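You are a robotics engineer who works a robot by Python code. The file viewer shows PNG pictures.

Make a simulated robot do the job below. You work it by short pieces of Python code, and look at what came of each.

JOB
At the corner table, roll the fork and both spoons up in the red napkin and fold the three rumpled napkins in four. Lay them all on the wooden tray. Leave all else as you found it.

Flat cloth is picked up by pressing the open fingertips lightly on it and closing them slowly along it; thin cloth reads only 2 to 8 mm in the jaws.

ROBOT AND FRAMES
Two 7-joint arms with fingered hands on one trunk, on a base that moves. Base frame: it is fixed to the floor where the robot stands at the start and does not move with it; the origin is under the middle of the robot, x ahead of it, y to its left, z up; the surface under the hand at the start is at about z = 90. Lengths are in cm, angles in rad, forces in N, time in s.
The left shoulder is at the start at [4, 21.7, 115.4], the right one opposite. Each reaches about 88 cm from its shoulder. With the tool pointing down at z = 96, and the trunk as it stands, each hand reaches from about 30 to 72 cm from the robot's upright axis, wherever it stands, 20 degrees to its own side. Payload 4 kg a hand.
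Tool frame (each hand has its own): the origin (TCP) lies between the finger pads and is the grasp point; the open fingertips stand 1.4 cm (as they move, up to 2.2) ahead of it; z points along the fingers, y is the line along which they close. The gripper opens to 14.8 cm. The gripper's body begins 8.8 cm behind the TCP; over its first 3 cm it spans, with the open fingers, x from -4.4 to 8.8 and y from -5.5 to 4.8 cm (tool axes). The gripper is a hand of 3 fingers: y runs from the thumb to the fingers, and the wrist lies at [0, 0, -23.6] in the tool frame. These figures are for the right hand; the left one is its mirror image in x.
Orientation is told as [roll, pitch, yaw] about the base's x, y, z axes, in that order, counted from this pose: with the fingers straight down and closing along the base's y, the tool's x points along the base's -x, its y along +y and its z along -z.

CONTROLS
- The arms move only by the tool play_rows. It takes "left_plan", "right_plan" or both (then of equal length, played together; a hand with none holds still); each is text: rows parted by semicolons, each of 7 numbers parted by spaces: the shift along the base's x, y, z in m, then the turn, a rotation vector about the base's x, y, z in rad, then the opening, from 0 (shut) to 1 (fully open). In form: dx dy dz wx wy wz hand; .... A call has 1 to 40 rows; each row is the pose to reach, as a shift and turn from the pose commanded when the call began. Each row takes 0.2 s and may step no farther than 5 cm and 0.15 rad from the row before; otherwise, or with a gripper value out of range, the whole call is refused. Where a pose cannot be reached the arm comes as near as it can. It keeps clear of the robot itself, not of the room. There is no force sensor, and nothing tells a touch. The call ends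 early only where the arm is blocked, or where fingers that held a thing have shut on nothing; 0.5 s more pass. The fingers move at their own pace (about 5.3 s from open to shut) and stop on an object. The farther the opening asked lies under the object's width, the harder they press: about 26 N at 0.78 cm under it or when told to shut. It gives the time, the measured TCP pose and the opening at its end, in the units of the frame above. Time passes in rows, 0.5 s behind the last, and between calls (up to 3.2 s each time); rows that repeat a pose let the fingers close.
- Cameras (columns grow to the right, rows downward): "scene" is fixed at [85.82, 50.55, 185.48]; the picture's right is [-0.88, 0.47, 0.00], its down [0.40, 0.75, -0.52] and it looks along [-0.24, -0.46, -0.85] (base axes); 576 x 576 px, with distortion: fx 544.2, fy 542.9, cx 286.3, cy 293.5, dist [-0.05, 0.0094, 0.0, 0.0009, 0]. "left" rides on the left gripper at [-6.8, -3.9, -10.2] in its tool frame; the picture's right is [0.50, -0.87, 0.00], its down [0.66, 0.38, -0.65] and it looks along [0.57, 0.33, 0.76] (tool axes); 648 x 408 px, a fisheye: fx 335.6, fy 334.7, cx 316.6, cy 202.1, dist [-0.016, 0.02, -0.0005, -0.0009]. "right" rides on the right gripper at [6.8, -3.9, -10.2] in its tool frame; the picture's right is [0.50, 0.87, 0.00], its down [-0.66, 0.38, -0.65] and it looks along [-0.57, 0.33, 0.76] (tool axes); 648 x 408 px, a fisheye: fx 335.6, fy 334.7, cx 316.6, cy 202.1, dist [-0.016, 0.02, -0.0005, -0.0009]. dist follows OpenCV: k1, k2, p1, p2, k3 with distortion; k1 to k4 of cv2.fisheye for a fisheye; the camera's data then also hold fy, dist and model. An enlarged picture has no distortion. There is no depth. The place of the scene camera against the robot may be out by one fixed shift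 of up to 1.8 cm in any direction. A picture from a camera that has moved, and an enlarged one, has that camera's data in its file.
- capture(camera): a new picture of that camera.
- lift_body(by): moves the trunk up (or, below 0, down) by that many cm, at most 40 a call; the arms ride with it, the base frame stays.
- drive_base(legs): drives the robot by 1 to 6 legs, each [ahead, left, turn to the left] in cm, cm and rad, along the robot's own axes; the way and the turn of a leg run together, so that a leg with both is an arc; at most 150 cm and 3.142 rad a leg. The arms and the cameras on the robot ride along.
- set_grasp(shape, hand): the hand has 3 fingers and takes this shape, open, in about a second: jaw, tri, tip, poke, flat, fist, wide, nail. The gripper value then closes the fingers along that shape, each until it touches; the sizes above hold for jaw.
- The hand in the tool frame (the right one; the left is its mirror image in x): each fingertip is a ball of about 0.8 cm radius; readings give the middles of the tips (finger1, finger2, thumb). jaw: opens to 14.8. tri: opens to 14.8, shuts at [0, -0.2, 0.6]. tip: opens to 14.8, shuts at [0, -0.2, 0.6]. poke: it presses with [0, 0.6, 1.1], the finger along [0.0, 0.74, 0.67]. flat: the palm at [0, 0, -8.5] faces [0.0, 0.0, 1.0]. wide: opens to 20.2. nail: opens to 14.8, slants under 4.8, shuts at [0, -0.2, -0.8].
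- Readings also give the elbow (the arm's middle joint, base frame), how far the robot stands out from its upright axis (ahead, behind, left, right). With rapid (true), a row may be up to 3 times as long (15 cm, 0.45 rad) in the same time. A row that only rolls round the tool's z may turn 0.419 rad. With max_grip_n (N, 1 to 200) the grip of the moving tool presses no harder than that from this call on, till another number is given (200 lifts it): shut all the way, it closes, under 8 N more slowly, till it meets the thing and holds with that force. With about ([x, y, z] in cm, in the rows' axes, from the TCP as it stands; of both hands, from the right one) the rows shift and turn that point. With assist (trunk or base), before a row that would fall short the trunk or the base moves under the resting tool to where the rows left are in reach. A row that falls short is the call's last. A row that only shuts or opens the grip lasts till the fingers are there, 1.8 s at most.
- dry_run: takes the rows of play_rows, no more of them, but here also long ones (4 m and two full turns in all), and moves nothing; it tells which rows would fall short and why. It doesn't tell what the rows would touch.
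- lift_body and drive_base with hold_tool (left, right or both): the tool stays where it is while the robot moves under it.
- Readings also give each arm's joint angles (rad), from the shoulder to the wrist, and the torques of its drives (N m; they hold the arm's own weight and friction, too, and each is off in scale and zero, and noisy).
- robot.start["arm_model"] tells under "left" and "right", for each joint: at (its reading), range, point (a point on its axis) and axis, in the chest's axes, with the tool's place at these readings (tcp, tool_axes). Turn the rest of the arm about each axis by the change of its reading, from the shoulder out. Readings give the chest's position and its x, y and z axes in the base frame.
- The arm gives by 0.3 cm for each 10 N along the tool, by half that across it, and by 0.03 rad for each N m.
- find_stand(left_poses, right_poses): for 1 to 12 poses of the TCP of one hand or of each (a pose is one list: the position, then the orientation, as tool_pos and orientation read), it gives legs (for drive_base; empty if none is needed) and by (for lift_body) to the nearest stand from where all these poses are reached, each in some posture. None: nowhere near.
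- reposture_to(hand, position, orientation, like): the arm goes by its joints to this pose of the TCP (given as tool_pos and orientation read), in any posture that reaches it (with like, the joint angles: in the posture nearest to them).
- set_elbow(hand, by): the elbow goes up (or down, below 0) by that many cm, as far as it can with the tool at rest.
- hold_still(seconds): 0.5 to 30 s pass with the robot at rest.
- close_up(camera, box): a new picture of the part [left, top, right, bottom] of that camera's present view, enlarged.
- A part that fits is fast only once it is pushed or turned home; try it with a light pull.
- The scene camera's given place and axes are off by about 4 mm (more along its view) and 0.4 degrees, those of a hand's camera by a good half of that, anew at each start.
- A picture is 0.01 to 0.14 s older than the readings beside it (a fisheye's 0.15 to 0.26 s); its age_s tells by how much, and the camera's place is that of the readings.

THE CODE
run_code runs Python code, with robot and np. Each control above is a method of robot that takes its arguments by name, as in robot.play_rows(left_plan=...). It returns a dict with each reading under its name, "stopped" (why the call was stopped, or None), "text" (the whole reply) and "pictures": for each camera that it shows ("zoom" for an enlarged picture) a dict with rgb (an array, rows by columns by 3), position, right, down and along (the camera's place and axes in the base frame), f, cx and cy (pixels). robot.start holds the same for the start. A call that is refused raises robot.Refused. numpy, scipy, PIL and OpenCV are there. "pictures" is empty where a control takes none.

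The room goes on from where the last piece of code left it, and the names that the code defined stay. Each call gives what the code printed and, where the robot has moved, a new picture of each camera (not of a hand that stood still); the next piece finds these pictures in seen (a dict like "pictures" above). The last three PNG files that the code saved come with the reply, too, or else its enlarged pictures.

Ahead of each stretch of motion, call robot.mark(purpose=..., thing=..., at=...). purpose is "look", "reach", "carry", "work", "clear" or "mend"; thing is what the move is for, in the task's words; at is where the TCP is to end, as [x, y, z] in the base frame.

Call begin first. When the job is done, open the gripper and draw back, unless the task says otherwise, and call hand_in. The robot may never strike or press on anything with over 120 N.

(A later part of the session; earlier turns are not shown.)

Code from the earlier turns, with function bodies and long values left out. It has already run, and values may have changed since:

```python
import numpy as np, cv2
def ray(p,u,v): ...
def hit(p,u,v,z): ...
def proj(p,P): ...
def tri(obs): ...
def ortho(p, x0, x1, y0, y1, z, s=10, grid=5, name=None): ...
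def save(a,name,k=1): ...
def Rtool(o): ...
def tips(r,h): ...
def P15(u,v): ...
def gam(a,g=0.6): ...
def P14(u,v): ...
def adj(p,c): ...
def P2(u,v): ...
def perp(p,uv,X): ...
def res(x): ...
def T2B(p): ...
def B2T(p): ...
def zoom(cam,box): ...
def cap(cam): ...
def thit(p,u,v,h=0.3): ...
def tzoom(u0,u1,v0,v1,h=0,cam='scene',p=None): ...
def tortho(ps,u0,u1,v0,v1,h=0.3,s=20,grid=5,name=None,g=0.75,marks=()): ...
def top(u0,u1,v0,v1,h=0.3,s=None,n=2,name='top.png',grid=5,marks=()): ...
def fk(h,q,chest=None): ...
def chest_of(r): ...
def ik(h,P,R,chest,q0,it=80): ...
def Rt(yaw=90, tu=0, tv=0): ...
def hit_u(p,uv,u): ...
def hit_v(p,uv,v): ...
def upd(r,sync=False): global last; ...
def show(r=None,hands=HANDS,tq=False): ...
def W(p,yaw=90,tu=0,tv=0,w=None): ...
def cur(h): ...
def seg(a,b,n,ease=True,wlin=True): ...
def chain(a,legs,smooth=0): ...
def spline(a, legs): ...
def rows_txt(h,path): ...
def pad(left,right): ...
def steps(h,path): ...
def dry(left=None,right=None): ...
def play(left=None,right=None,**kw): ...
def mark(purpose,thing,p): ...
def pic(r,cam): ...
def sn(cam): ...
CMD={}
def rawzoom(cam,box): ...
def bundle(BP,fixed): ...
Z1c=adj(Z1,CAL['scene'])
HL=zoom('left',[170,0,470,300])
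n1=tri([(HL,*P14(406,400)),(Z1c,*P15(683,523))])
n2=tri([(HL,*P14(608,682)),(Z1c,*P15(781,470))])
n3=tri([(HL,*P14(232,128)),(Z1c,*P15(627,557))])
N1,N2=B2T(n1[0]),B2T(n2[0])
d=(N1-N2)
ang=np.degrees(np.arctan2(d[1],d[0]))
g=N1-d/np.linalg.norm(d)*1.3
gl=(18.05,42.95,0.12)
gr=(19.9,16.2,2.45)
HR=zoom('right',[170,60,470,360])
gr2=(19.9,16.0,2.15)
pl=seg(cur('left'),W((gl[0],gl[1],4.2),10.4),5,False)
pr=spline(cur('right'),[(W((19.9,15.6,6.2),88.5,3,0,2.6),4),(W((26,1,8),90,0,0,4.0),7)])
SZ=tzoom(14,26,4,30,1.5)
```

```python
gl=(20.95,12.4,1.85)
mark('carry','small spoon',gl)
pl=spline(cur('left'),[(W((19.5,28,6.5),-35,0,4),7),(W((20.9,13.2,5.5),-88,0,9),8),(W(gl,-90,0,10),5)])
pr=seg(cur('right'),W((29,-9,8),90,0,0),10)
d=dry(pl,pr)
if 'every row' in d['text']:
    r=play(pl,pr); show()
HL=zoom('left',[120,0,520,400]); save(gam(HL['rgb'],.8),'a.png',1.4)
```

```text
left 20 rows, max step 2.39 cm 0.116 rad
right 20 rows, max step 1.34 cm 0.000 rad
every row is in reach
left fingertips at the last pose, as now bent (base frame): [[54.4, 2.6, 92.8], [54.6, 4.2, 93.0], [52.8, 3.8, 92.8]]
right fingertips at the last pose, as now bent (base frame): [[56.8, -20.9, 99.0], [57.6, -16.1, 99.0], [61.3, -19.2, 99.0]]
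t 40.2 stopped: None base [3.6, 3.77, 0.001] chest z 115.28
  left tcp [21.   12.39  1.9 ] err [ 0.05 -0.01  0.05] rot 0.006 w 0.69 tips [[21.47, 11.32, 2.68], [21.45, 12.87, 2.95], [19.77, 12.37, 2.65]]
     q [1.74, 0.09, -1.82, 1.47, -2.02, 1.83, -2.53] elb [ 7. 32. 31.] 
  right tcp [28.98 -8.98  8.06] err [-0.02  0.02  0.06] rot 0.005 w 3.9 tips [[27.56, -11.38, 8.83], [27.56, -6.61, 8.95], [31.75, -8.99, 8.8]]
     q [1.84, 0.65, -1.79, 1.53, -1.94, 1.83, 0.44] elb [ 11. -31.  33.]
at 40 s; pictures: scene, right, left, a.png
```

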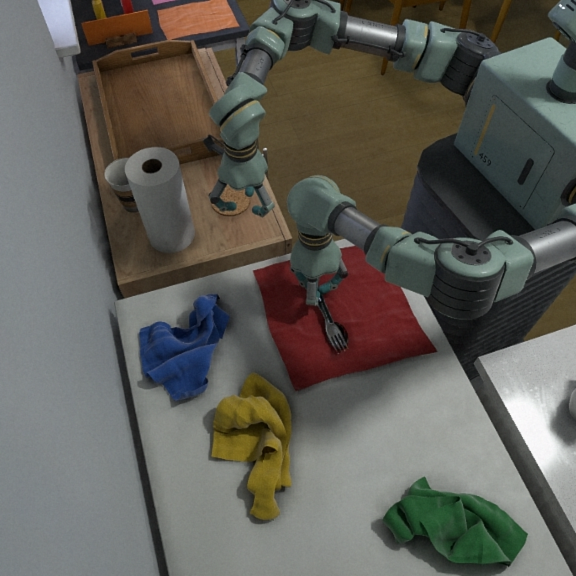

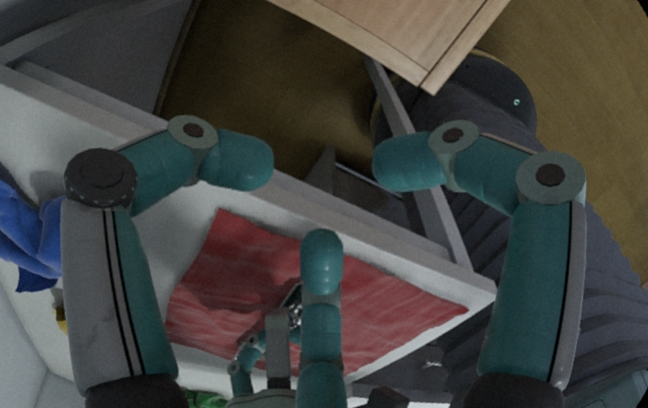

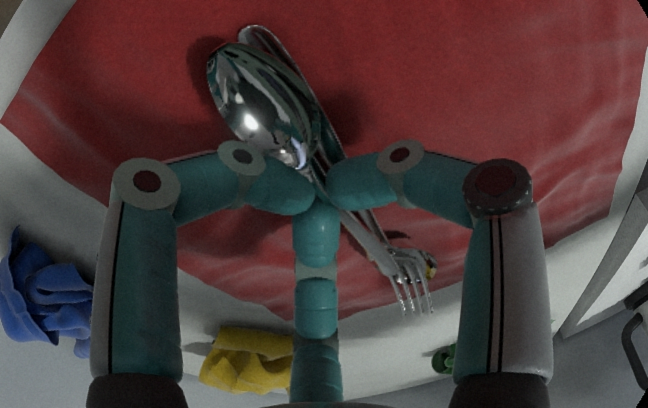

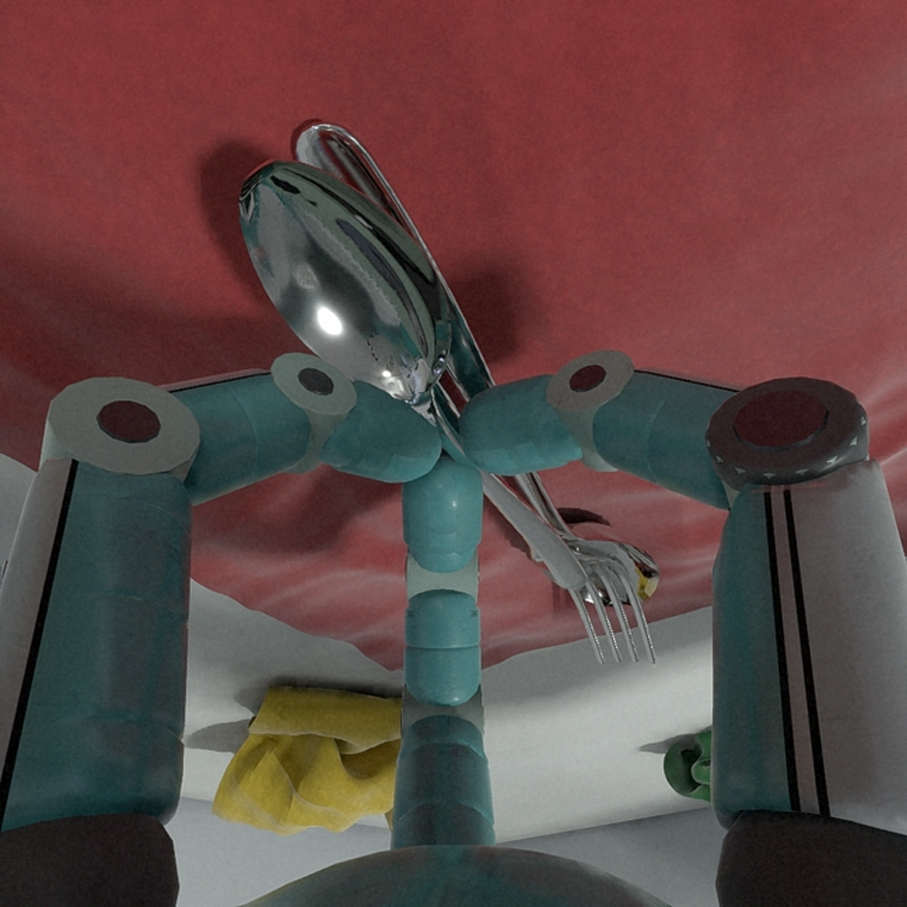

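```python
mark('clear','small spoon',(22,15,8))
r=play([W((20.9,12.4,1.7),-90,0,10),W((20.9,12.4,1.7),-90,0,10,2.3)])
r=play(spline(cur('left'),[(W((21,12.8,5.5),-88,0,8,3),3),(W((23,17,9),-60,0,3,4.8),4)]))
mark('reach','red napkin',(28.4,26.5,5))
r=upd(robot.set_grasp(shape='jaw',hand='left')); r=upd(robot.set_grasp(shape='jaw',hand='right'))
CMD['left'][2]=14.8; CMD['right'][2]=14.8
pl=seg(cur('left'),W((28.5,26.4,5),90,0,0,4.2),26); pr=seg(cur('right'),W((28.4,5.2,5),90,0,0,4.2),26)
d=dry(pl,pr)
if 'every row' in d['text']:
    r=play(pl,pr,max_grip_n=200); show(); print(r['left_fingertips'],r['right_fingertips'])
```

```text
Traceback (most recent call last):
  File "code29", line 3, in <module>
    r=play([W((20.9,12.4,1.7),-90,0,10),W((20.9,12.4,1.7),-90,0,10,2.3)])
TypeError: unsupported operand type(s) for /: 'NoneType' and 'float'
at 40 s; pictures: none, as the robot has not moved
```

```python
def fill(h,p):
    if not p: return p
    w=CMD[h][2]; out=[]
    for a in p:
        w=w if a[2] is None else a[2]; out.append((a[0],a[1],w))
    return out
def pad(left,right):
    left=fill('left',left); right=fill('right',right)
    n=max(len(left or []),len(right or []))
    f=lambda p: None if not p else list(p)+[p[-1]]*(n-len(p))
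    return f(left),f(right),n
mark('clear','small spoon',(23,17,9))
r=play([W((20.9,12.4,1.7),-90,0,10),W((20.9,12.4,1.7),-90,0,10,2.3)])
r=play(spline(cur('left'),[(W((21,12.8,5.5),-88,0,8,3),3),(W((23,17,9),-60,0,3,4.8),4)]))
mark('reach','red napkin',(28.4,26.5,5))
r=upd(robot.set_grasp(shape='jaw',hand='left')); r=upd(robot.set_grasp(shape='jaw',hand='right'))
CMD['left'][2]=14.8; CMD['right'][2]=14.8
pl=seg(cur('left'),W((28.5,26.4,5),90,0,0,4.2),26); pr=seg(cur('right'),W((28.4,5.2,5),90,0,0,4.2),26)
d=dry(pl,pr)
if 'every row' in d['text']:
    r=play(pl,pr,max_grip_n=200); show(); print(r['left_fingertips'],r['right_fingertips'])
```

```text
left 26 rows, max step 0.58 cm 0.131 rad
right 26 rows, max step 0.73 cm 0.000 rad
every row is in reach
left fingertips at the last pose, as now bent (base frame): [[60.8, 24.0, 94.6], [58.6, 10.1, 94.6], [71.8, 15.0, 94.6]]
right fingertips at the last pose, as now bent (base frame): [[55.1, -10.9, 94.5], [57.3, 3.0, 94.6], [68.2, -5.9, 94.6]]
t 52.1 stopped: None base [3.6, 3.77, 0.001] chest z 115.36
  left tcp [28.5  26.44  5.08] err [0.   0.04 0.08] rot 0.004 w 4.23 tips [[27.1, 28.98, 4.52], [27.11, 23.94, 4.49], [31.41, 26.44, 4.46]]
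     q [1.58, 0.36, -1.46, 1.21, -2.3, 2.06, -0.0] elb [ 5. 42. 26.] 
  right tcp [28.36  5.22  5.08] err [-0.04  0.02  0.08] rot 0.005 w 4.2 tips [[27.0, 2.68, 4.53], [27.0, 7.74, 4.5], [31.32, 5.29, 4.5]]
     q [1.73, 0.32, -1.72, 1.37, -1.98, 1.81, 0.62] elb [ 15. -20.  30.] 
[[-2.54, 1.4, 0.55], [2.5, 1.39, 0.6], [-0.01, -2.91, 0.62]] [[2.53, 1.37, 0.54], [-2.53, 1.35, 0.59], [-0.06, -2.96, 0.59]]
at 52 s; pictures: scene, right, left
```

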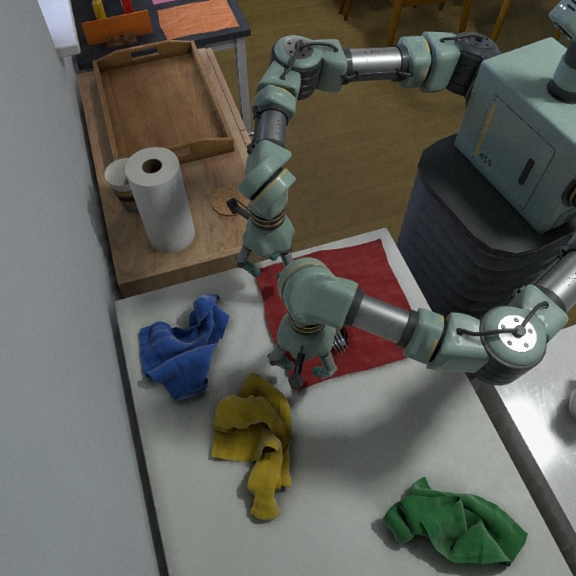

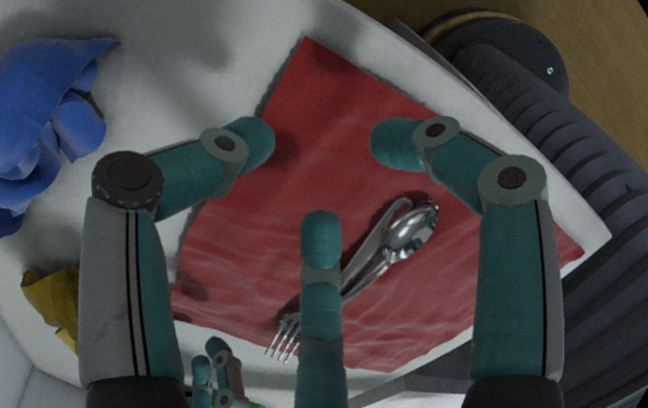

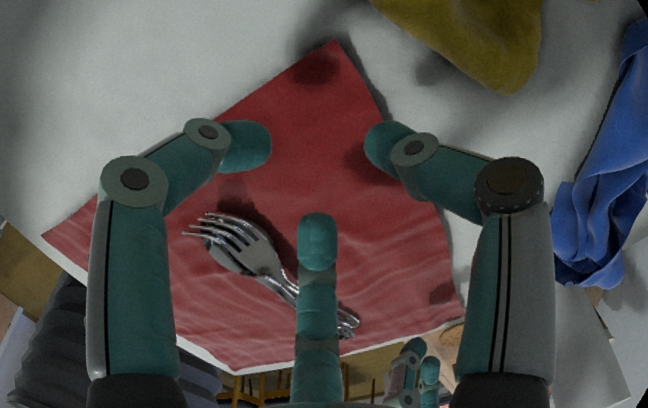

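```python
t0=last
pl=seg(cur('left'),W((28.4,26.4,1.45),90),6); pr=seg(cur('right'),W((28.25,5.2,1.45),90),6)
r=play(pl,pr); show(tq=True); print(r['left_fingertips'],r['right_fingertips']); print(t0['left_joint torques'],t0['right_joint torques'])
def hz(box=(170,40,470,340),g=.75,k=1.0,name='h.png'):
    global HL,HR
    HL=zoom('left',box);HR=zoom('right',box)
    save(gam(np.hstack([HL['rgb'],HR['rgb']]),g),name,k)
hz()
```

```text
t 53.8 stopped: None base [3.6, 3.77, 0.001] chest z 115.36
  left tcp [28.41 26.34  1.55] err [ 0.01 -0.06  0.1 ] rot 0.004 w 4.23 tips [[27.01, 28.88, 0.99], [27.01, 23.84, 0.96], [31.32, 26.35, 0.93]]
     q [1.52, 0.36, -1.46, 1.23, -2.31, 2.0, 0.04] elb [ 5. 42. 24.] ('tq', [19.94, -0.58, 6.33, 1.45, -0.03, -0.09, -0.05])
  right tcp [28.21  5.19  1.52] err [-0.04 -0.01  0.07] rot 0.005 w 4.2 tips [[26.85, 2.66, 0.97], [26.86, 7.72, 0.94], [31.17, 5.26, 0.94]]
     q [1.66, 0.33, -1.73, 1.38, -2.0, 1.75, 0.66] elb [ 15. -20.  28.] ('tq', [14.27, 0.93, 8.25, -1.01, -0.31, -0.35, -0.05])
[[-2.54, 1.4, 0.55], [2.5, 1.39, 0.6], [-0.01, -2.91, 0.62]] [[2.53, 1.37, 0.54], [-2.53, 1.35, 0.59], [-0.06, -2.96, 0.59]]
[20.79, -0.9, 6.35, 0.64, 0.02, -0.03, -0.11] [14.35, 0.83, 8.25, -0.7, -0.28, -0.25, -0.06]
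at 54 s; pictures: scene, right, left, h.png
```

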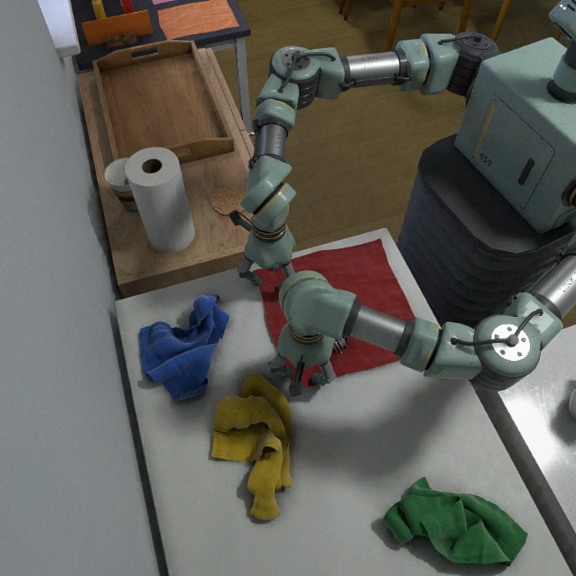

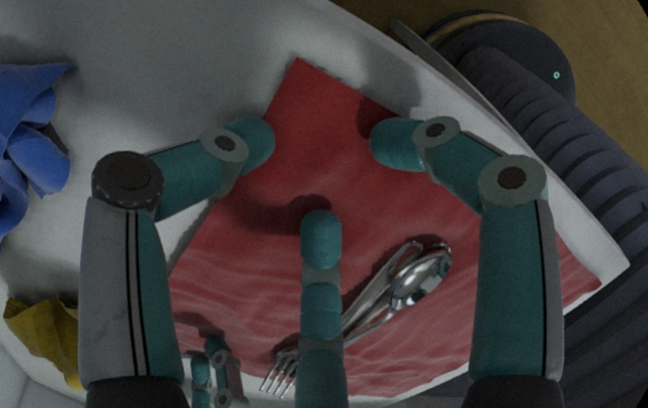

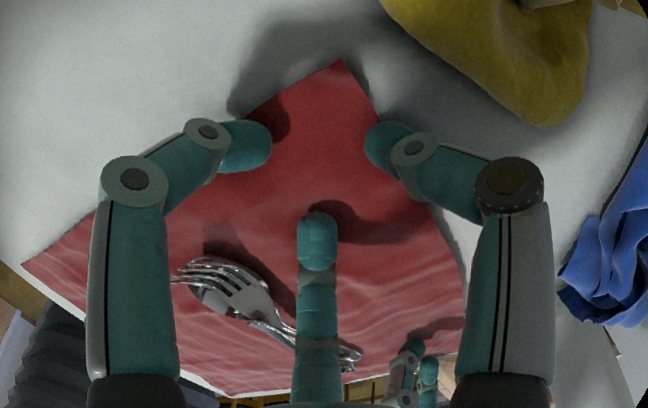

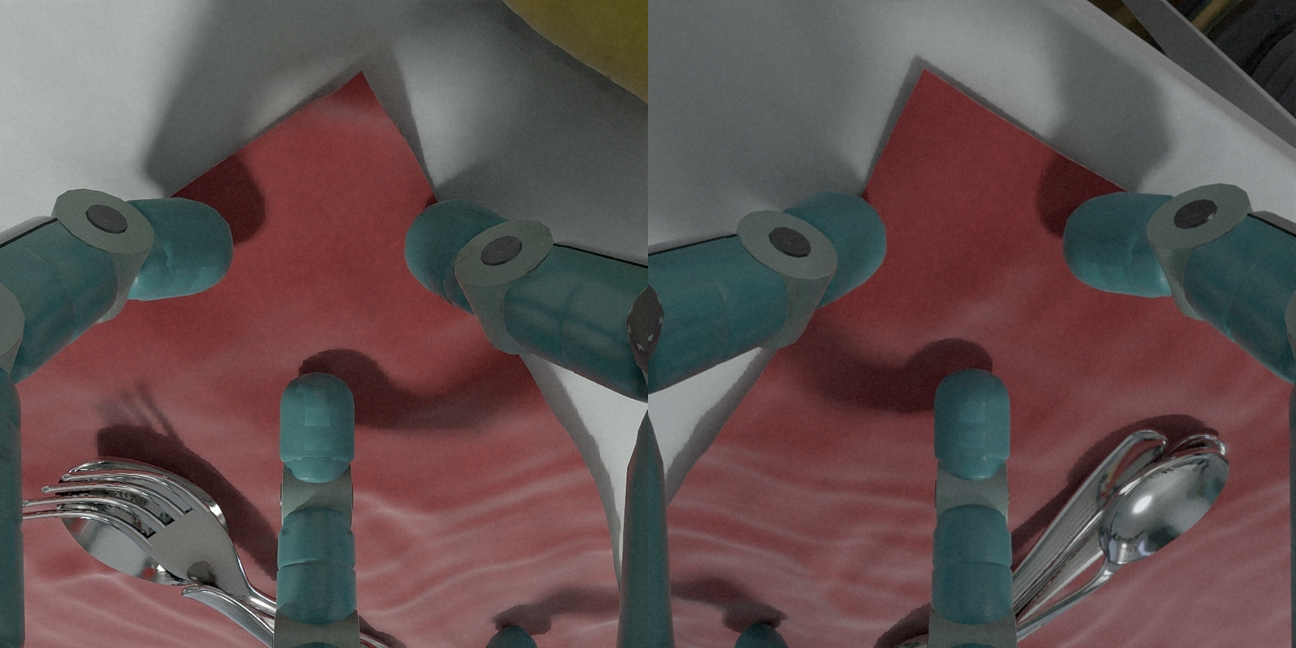

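```python
r=play([W((28.4,26.4,1.15),90)]*2,[W((28.25,5.2,1.15),90)]*2); show(tq=True); print(r['left_fingertips'],r['right_fingertips'])
hz()
```

```text
t 54.7 stopped: None base [3.6, 3.77, 0.001] chest z 115.37
  left tcp [28.37 26.37  1.43] err [-0.03 -0.03  0.28] rot 0.003 w 4.23 tips [[26.97, 28.91, 0.87], [26.98, 23.87, 0.83], [31.28, 26.37, 0.82]]
     q [1.52, 0.36, -1.46, 1.23, -2.32, 2.0, 0.04] elb [ 5. 42. 24.] ('tq', [17.92, -0.85, 5.07, 1.02, 0.09, 0.02, -0.07])
  right tcp [28.21  5.15  1.44] err [-0.04 -0.05  0.29] rot 0.005 w 4.2 tips [[26.89, 2.78, 0.87], [26.86, 7.68, 0.86], [31.17, 5.22, 0.86]]
     q [1.66, 0.33, -1.73, 1.38, -2.0, 1.75, 0.66] elb [ 15. -20.  28.] ('tq', [13.29, -0.18, 7.0, -0.73, -0.24, -0.1, -0.1])
[[-2.54, 1.4, 0.55], [2.5, 1.39, 0.6], [-0.01, -2.91, 0.62]] [[2.37, 1.32, 0.56], [-2.53, 1.35, 0.59], [-0.06, -2.96, 0.59]]
at 55 s; pictures: scene, h.png
```

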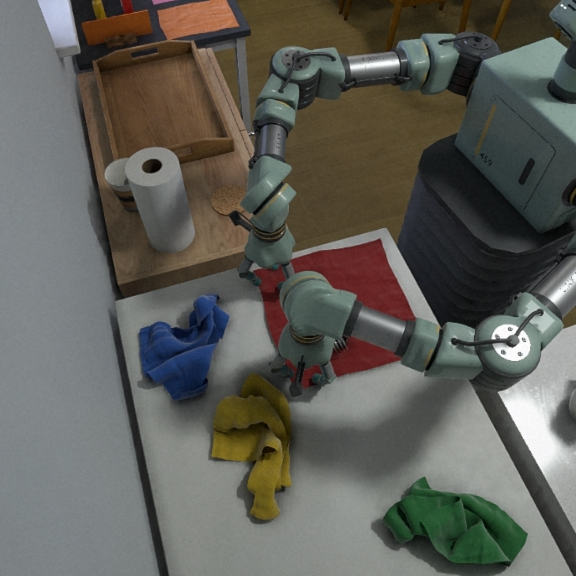

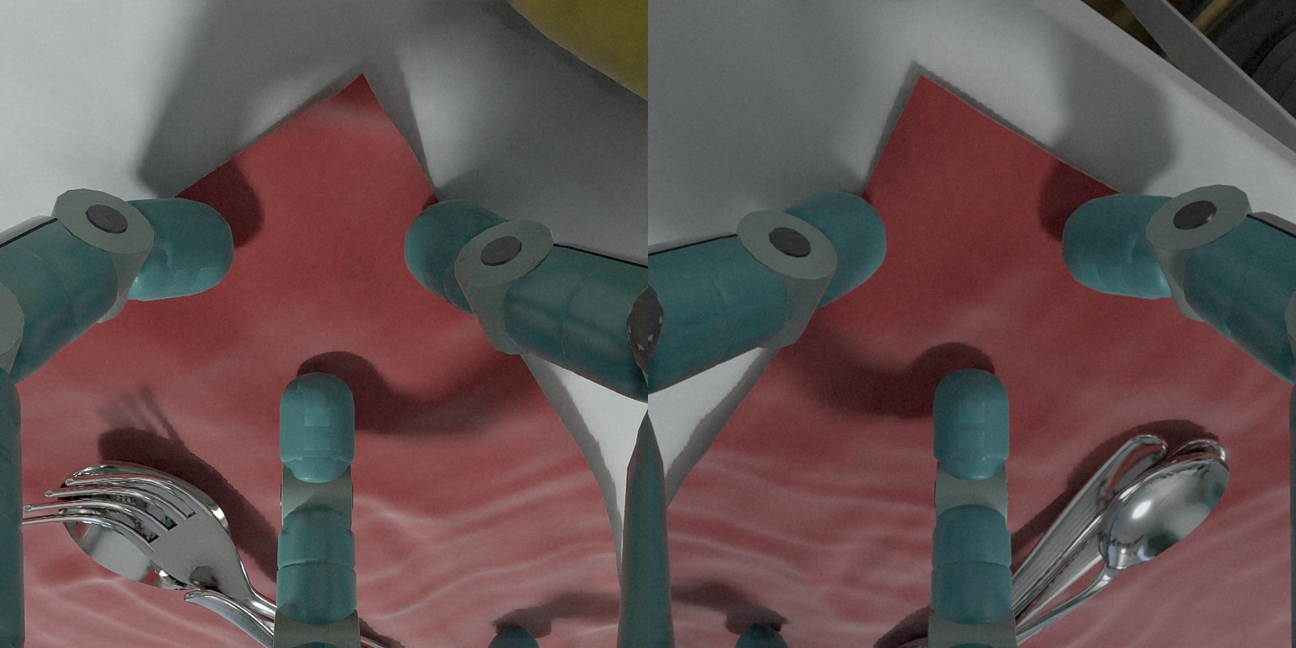

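```python
pl=seg(cur('left'),W((28.2,26.4,1.2),90,0,0,0),11,False); pr=seg(cur('right'),W((28.05,5.2,1.2),90,0,0,0),11,False)
r=play(pl+[pl[-1]],pr+[pr[-1]]); show(tq=True); print(r['left_fingertips'],r['right_fingertips'])
hz()
```

```text
STOPPED stopped in row 1 (left hand): the held thing left the tool; the commanded pose is now the measured one
t 56.2 stopped: stopped in row 1 (left hand): the held thing left the tool; the commanded pose is now the measured one base [3.6, 3.77, 0.001] chest z 115.36
  left tcp [28.36 26.34  1.44] err [0. 0. 0.] rot 0.0 w 4.08 tips [[26.95, 28.81, 0.85], [26.93, 23.97, 0.83], [31.27, 26.35, 0.82]]
     q [1.52, 0.36, -1.46, 1.23, -2.31, 2.0, 0.04] elb [ 5. 42. 24.] ('tq', [19.05, -0.25, 5.82, 1.13, -0.03, 0.0, -0.05])
  right tcp [28.23  5.15  1.43] err [0. 0. 0.] rot 0.0 w 3.81 tips [[26.9, 2.83, 0.91], [26.94, 7.47, 0.82], [30.87, 5.13, 0.91]]
     q [1.66, 0.33, -1.73, 1.38, -2.01, 1.75, 0.66] elb [ 15. -20.  28.] ('tq', [13.64, 0.2, 7.09, -0.08, -0.33, -0.18, -0.05])
[[-2.47, 1.41, 0.58], [2.37, 1.42, 0.62], [-0.01, -2.91, 0.62]] [[2.32, 1.33, 0.51], [-2.32, 1.29, 0.61], [0.03, -2.64, 0.53]]
at 56 s; pictures: scene, right, h.png
```

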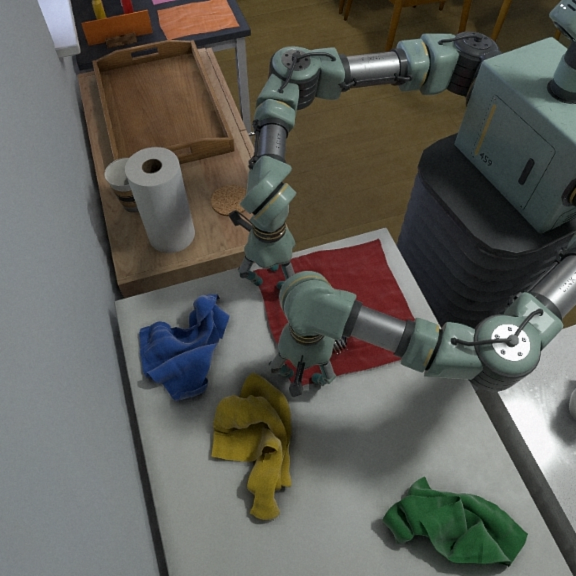

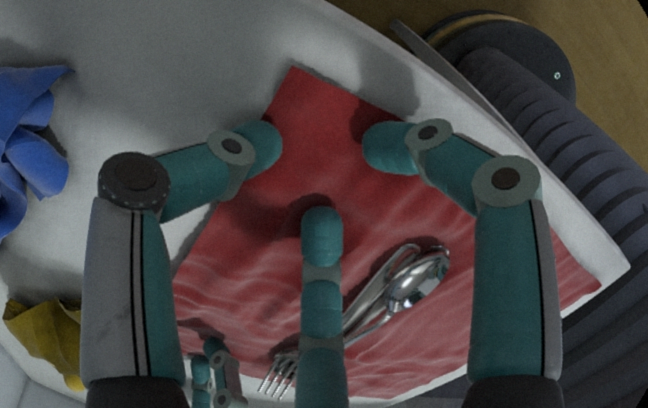

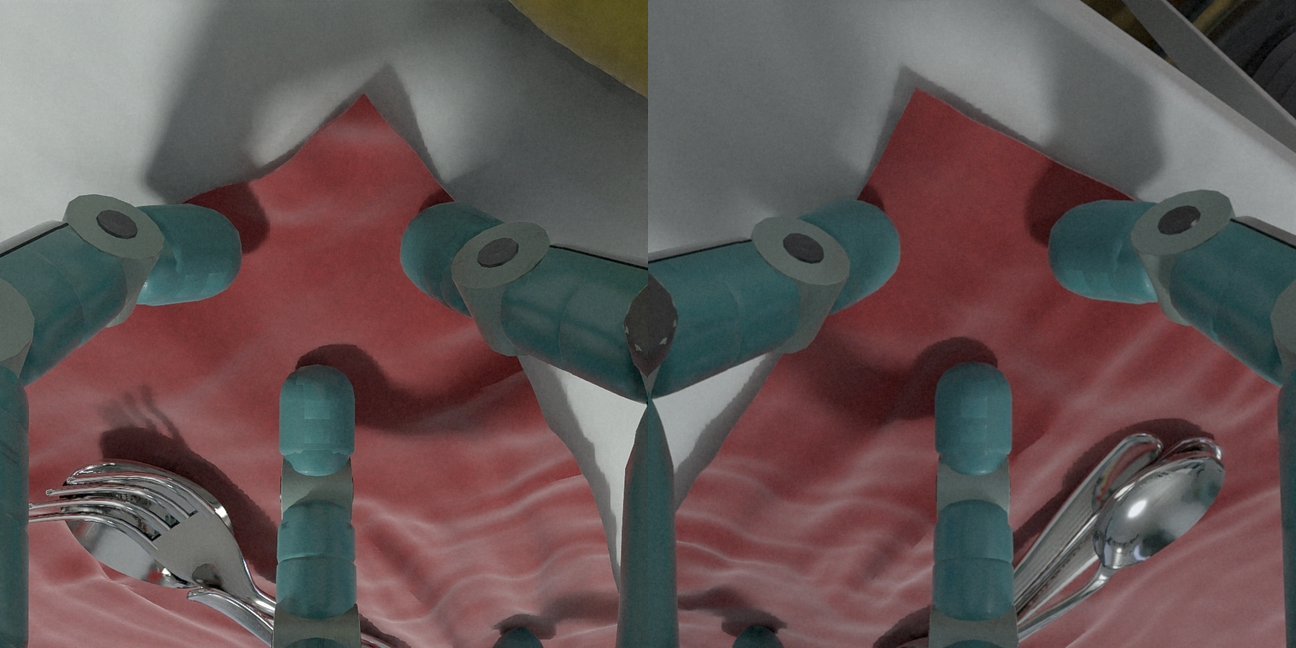

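```python
CMD['left'][2]=4.0;CMD['right'][2]=3.8
pl=[W((28.35,26.35,1.2),90,0,0,3.7)]; pl+=seg(pl[0],W((28.2,26.35,1.2),90,0,0,0),9,False)
pr=[W((28.2,5.15,1.2),90,0,0,3.5)]; pr+=seg(pr[0],W((28.05,5.15,1.2),90,0,0,0),9,False)
r=play(pl+[pl[-1]],pr+[pr[-1]]); show(tq=True); print(r['left_fingertips'],r['right_fingertips'])
hz()
```

```text
STOPPED stopped in row 2 (right hand): the held thing left the tool; the commanded pose is now the measured one
t 58.0 stopped: stopped in row 2 (right hand): the held thing left the tool; the commanded pose is now the measured one base [3.6, 3.77, 0.001] chest z 115.36
  left tcp [28.34 26.41  1.49] err [0. 0. 0.] rot 0.0 w 3.87 tips [[26.94, 28.89, 0.91], [27.02, 24.0, 0.88], [31.16, 26.45, 0.86]]
     q [1.52, 0.36, -1.46, 1.23, -2.31, 2.0, 0.04] elb [ 5. 42. 24.] ('tq', [18.9, 0.36, 6.39, 1.53, -0.09, -0.19, -0.03])
  right tcp [28.32  5.24  1.53] err [0. 0. 0.] rot 0.0 w 3.21 tips [[27.15, 3.09, 0.88], [27.01, 7.38, 0.86], [31.0, 5.25, 0.86]]
     q [1.66, 0.33, -1.73, 1.38, -2.0, 1.75, 0.66] elb [ 15. -20.  28.] ('tq', [13.93, 1.47, 7.19, -0.33, -0.47, -0.32, -0.02])
[[-2.47, 1.41, 0.58], [2.42, 1.32, 0.61], [-0.04, -2.82, 0.63]] [[2.15, 1.17, 0.63], [-2.14, 1.31, 0.67], [-0.01, -2.68, 0.68]]
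at 58 s; pictures: scene, right, h.png
```

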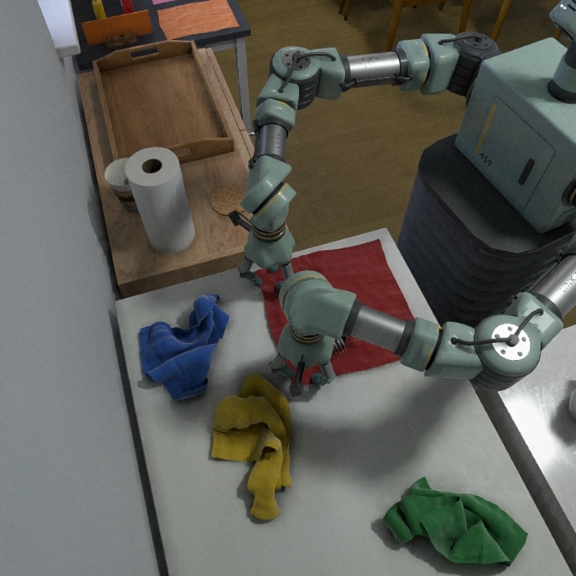

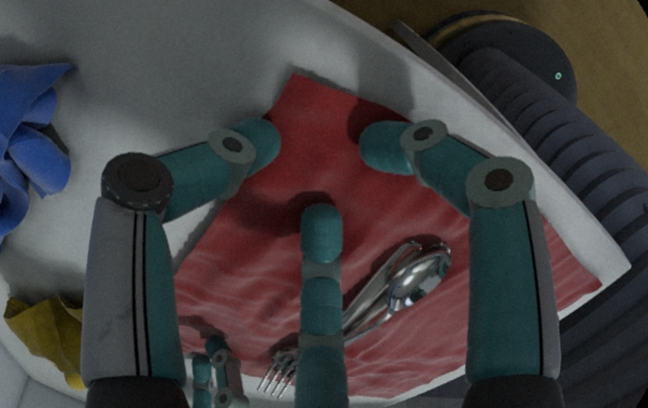

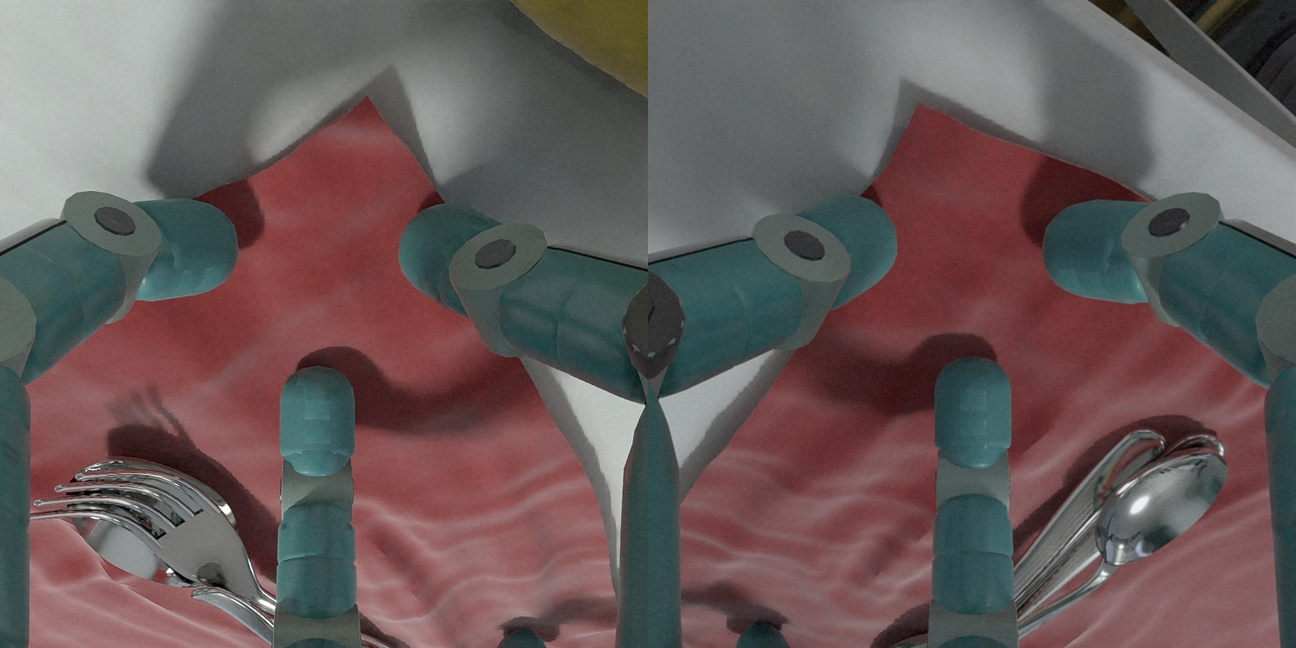

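```python
CMD['left'][2]=3.9;CMD['right'][2]=3.3
pl=[W((28.34,26.4,1.28),90,0,0,3.9),W((28.34,26.4,1.28),90,0,0,0),W((28.34,26.4,1.28),90,0,0,0)]
pr=[W((28.3,5.2,1.28),90,0,0,3.3),W((28.3,5.2,1.28),90,0,0,0),W((28.3,5.2,1.28),90,0,0,0)]
r=play(pl,pr); show(tq=True); print(r['left_fingertips'],r['right_fingertips'])
hz()
```

```text
t 60.9 stopped: None base [3.6, 3.76, 0.001] chest z 115.36
  left tcp [28.33 26.32  1.44] err [-0.01 -0.08  0.16] rot 0.004 w 0.0 tips [[27.85, 26.08, 0.86], [27.69, 24.94, 1.04], [28.76, 26.3, 0.84]]
     q [1.52, 0.36, -1.46, 1.23, -2.32, 2.0, 0.04] elb [ 5. 42. 24.] ('tq', [18.23, -0.09, 5.52, 0.76, -0.1, -0.01, -0.09])
  right tcp [28.27  5.1   1.49] err [-0.03 -0.1   0.21] rot 0.006 w 0.06 tips [[27.58, 4.41, 0.93], [27.64, 5.81, 1.34], [28.72, 5.15, 0.89]]
     q [1.66, 0.32, -1.74, 1.38, -2.01, 1.75, 0.66] elb [ 15. -20.  28.] ('tq', [12.37, -0.03, 6.35, -0.13, -0.18, -0.32, -0.02])
[[0.24, 0.48, 0.58], [1.38, 0.64, 0.4], [0.02, -0.43, 0.6]] [[0.69, 0.69, 0.56], [-0.71, 0.63, 0.14], [-0.05, -0.45, 0.6]]
at 61 s; pictures: scene, right, left, h.png
```

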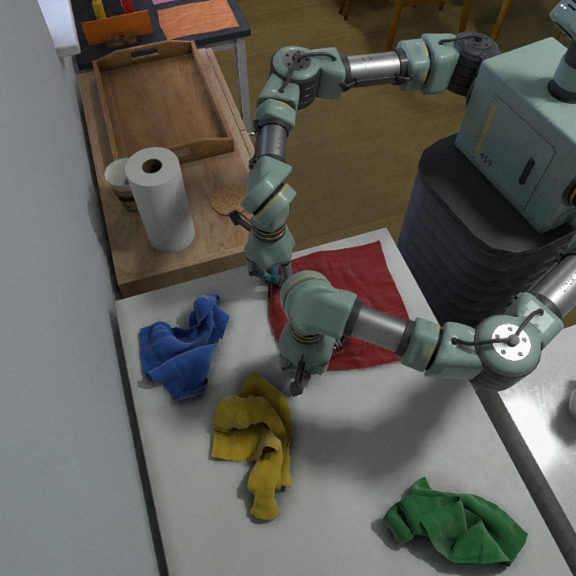

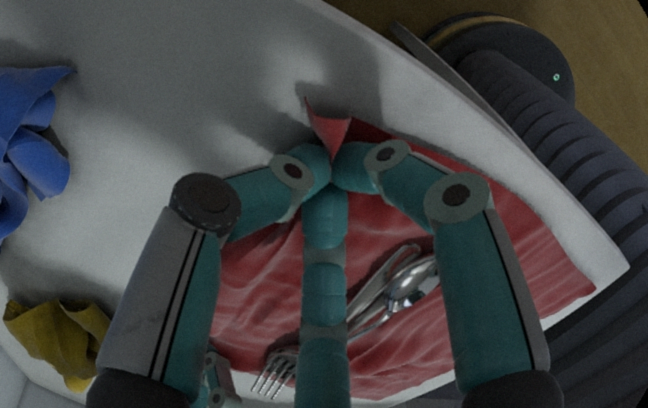

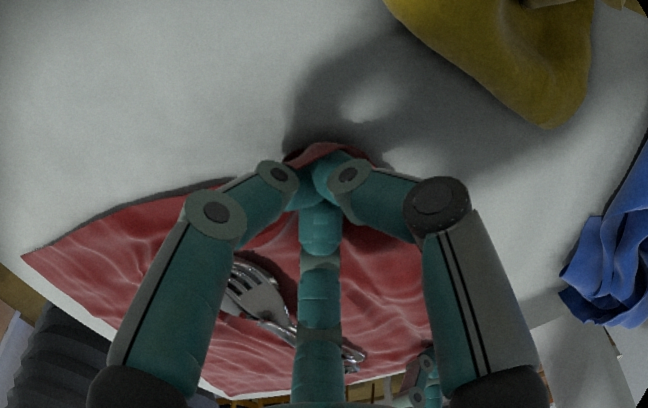

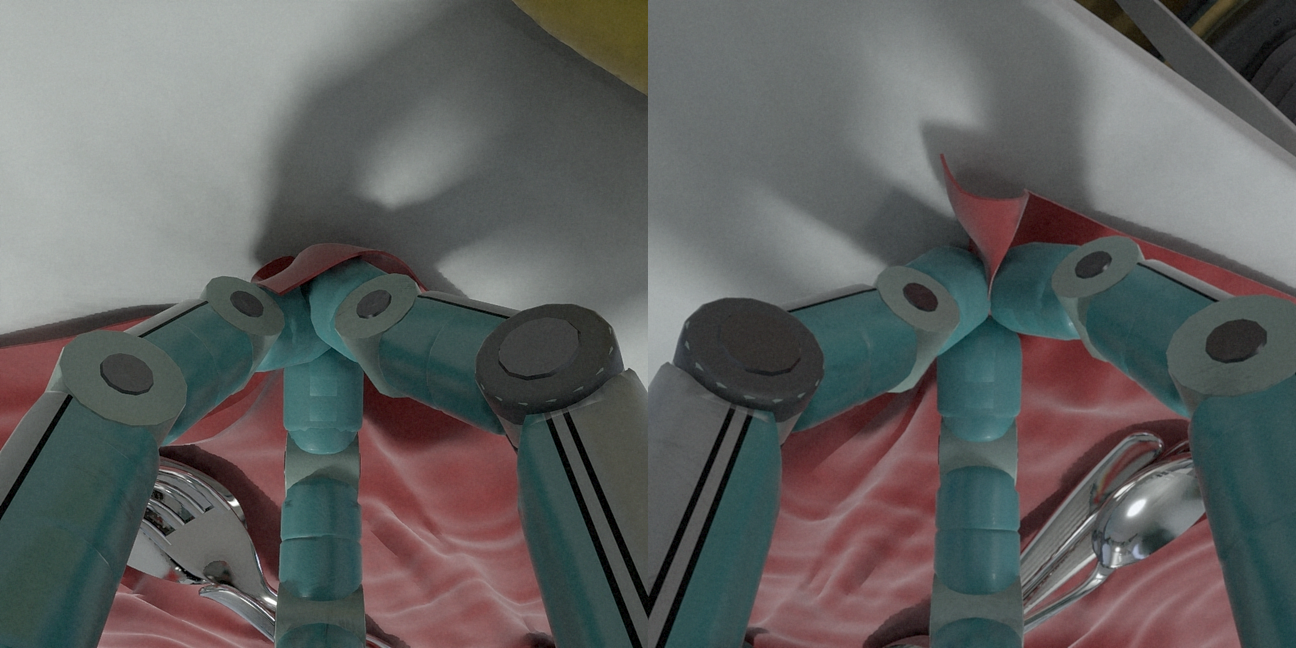

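```python
mark('work','red napkin',(17,26.4,4))
pl=seg(cur('left'),W((27.2,26.5,5.2),90,0,0,0),6); pr=seg(cur('right'),W((27.2,5.1,5.2),90,0,0,0),6)
r=play(pl,pr); show(); print(r['left_fingertips'],r['right_fingertips'])
hz()
SZ=tzoom(14,36,-2,34,2.5); save(gam(SZ['rgb'],.8),'b.png',1.4)
```

```text
t 63.2 stopped: None base [3.6, 3.77, 0.001] chest z 115.36
  left tcp [27.21 26.48  5.11] err [ 0.01 -0.02 -0.09] rot 0.002 w 0.0 tips [[26.57, 25.51, 4.99], [27.62, 25.09, 4.78], [27.26, 26.48, 4.67]]
     q [1.58, 0.39, -1.47, 1.3, -2.29, 2.06, 0.05] elb [ 4. 43. 26.] 
  right tcp [27.16  4.98  5.03] err [-0.04 -0.12 -0.17] rot 0.004 w 0.06 tips [[26.48, 4.29, 4.47], [26.53, 5.69, 4.89], [27.62, 5.03, 4.43]]
     q [1.73, 0.34, -1.72, 1.44, -1.98, 1.81, 0.67] elb [ 15. -20.  31.] 
[[0.97, 0.64, 0.12], [1.39, -0.41, 0.33], [0.0, -0.05, 0.44]] [[0.69, 0.69, 0.56], [-0.71, 0.63, 0.14], [-0.05, -0.45, 0.6]]
at 63 s; pictures: scene, right, left, h.png, b.png
```

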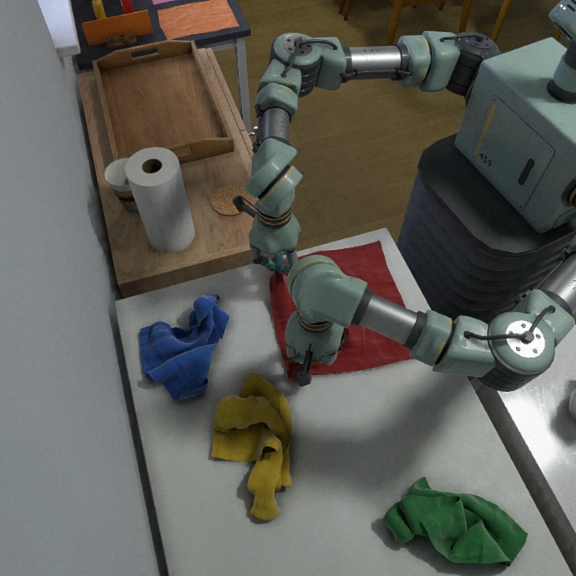

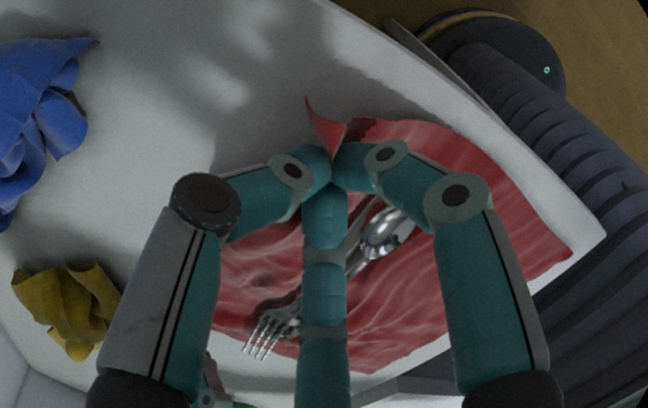

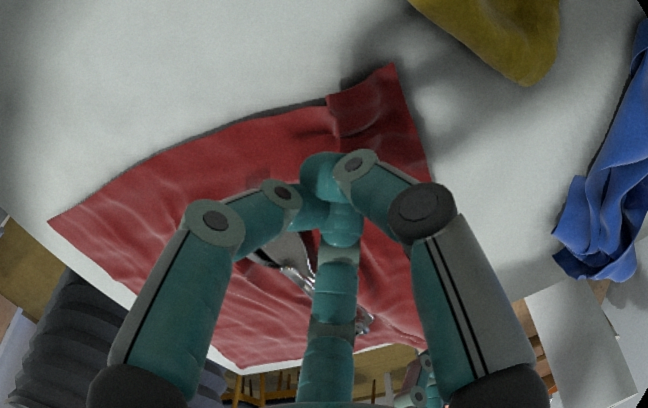

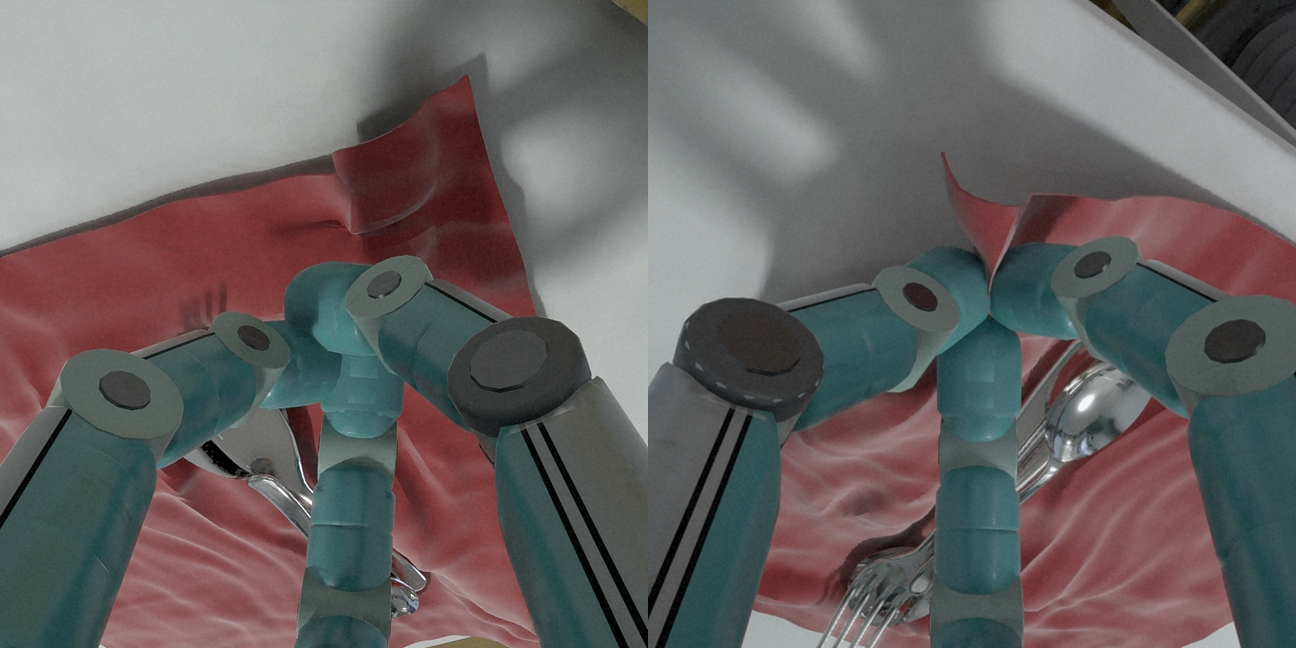

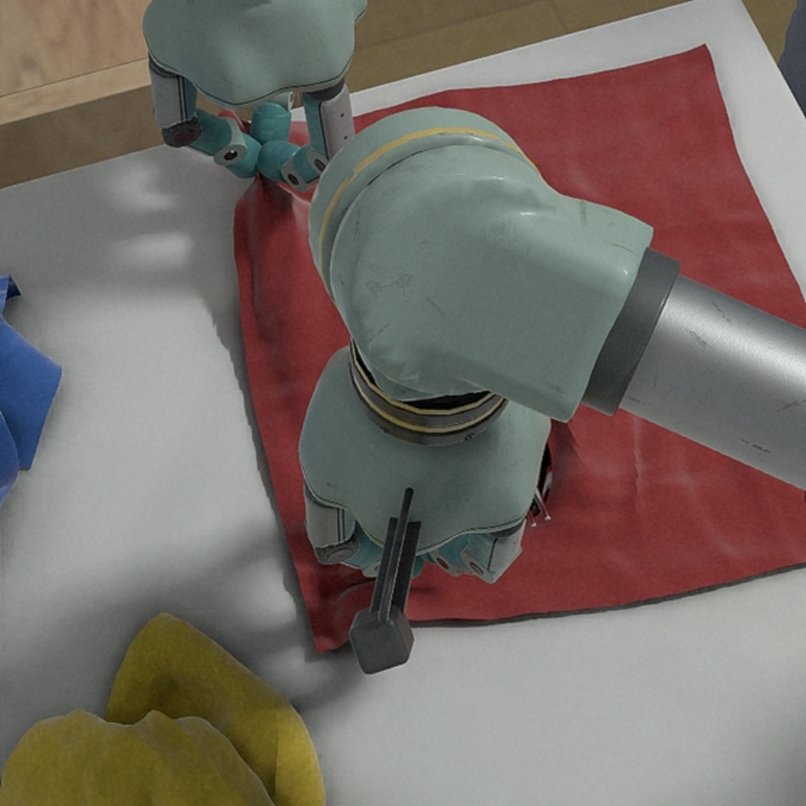

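```python
for uv,hh in(((467,75),.7),((484,53),0),((530,310),.5),((332,153),1.2),((150,210),.4),((352,230),.5)): print(thit(HL,*uv,hh).round(2))
print(thit(SZ,*P14(315,655),.7),thit(SZ,*P14(288,545),.5))
tortho(HL,20,34,20,34,h=.5,s=50,grid=1,name='a.png');
```

```text
[31.91 27.8   0.7 ]
[32.46 27.8   0.  ]
[31.15 20.49  0.5 ]
[28.51 27.93  1.2 ]
[23.44 28.69  0.4 ]
[27.81 25.53  0.5 ]
[31.9411466 27.6864217  0.7      ] [31.39766272 22.35407222  0.5       ]
at 63 s; pictures: a.png
```

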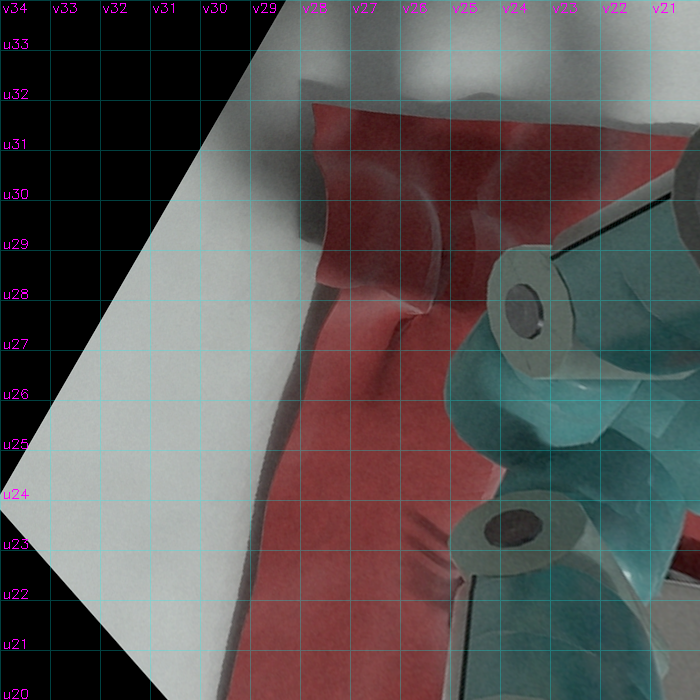

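```python
mark('mend','red napkin',(28.1,24.4,1.3))
pl=spline(cur('left'),[(W((27.9,24.7,3.6),90,0,0,4.2),8),(W((28.1,24.4,1.25),90,0,0,4.2),4)])
r=play(pl); show(hands=['left'],tq=True)
HL0=zoom('left',(170,40,470,340))
r=play([W((28.1,24.4,1.25),90,0,0,0)]*2,max_grip_n=7); show(hands=['left'],tq=True); print(r['left_fingertips'])
HL=zoom('left',(170,40,470,340)); save(gam(np.hstack([HL0['rgb'],HL['rgb']]),.75),'h.png')
```

```text
t 66.2 stopped: None base [3.61, 3.77, 0.001] chest z 115.37
  left tcp [28.11 24.34  1.44] err [ 0.01 -0.06  0.19] rot 0.003 w 4.2 tips [[26.57, 26.88, 0.85], [26.62, 21.77, 0.84], [31.04, 24.31, 0.87]]
     q [1.52, 0.33, -1.47, 1.25, -2.31, 2.0, 0.09] elb [ 5. 41. 24.] ('tq', [17.4, -0.22, 5.81, 1.43, -0.08, -0.15, -0.02])
t 68.8 stopped: None base [3.61, 3.77, 0.001] chest z 115.36
  left tcp [28.16 24.29  1.53] err [ 0.06 -0.11  0.28] rot 0.005 w 0.0 tips [[27.43, 25.2, 0.84], [27.59, 23.18, 1.03], [28.63, 24.19, 0.81]]
     q [1.52, 0.33, -1.47, 1.24, -2.31, 1.99, 0.09] elb [ 5. 41. 24.] ('tq', [16.25, -0.46, 4.48, 1.39, -0.05, 0.05, -0.01])
[[-0.91, 0.73, 0.69], [1.11, 0.57, 0.5], [0.1, -0.47, 0.72]]
at 69 s; pictures: scene, left, h.png
```

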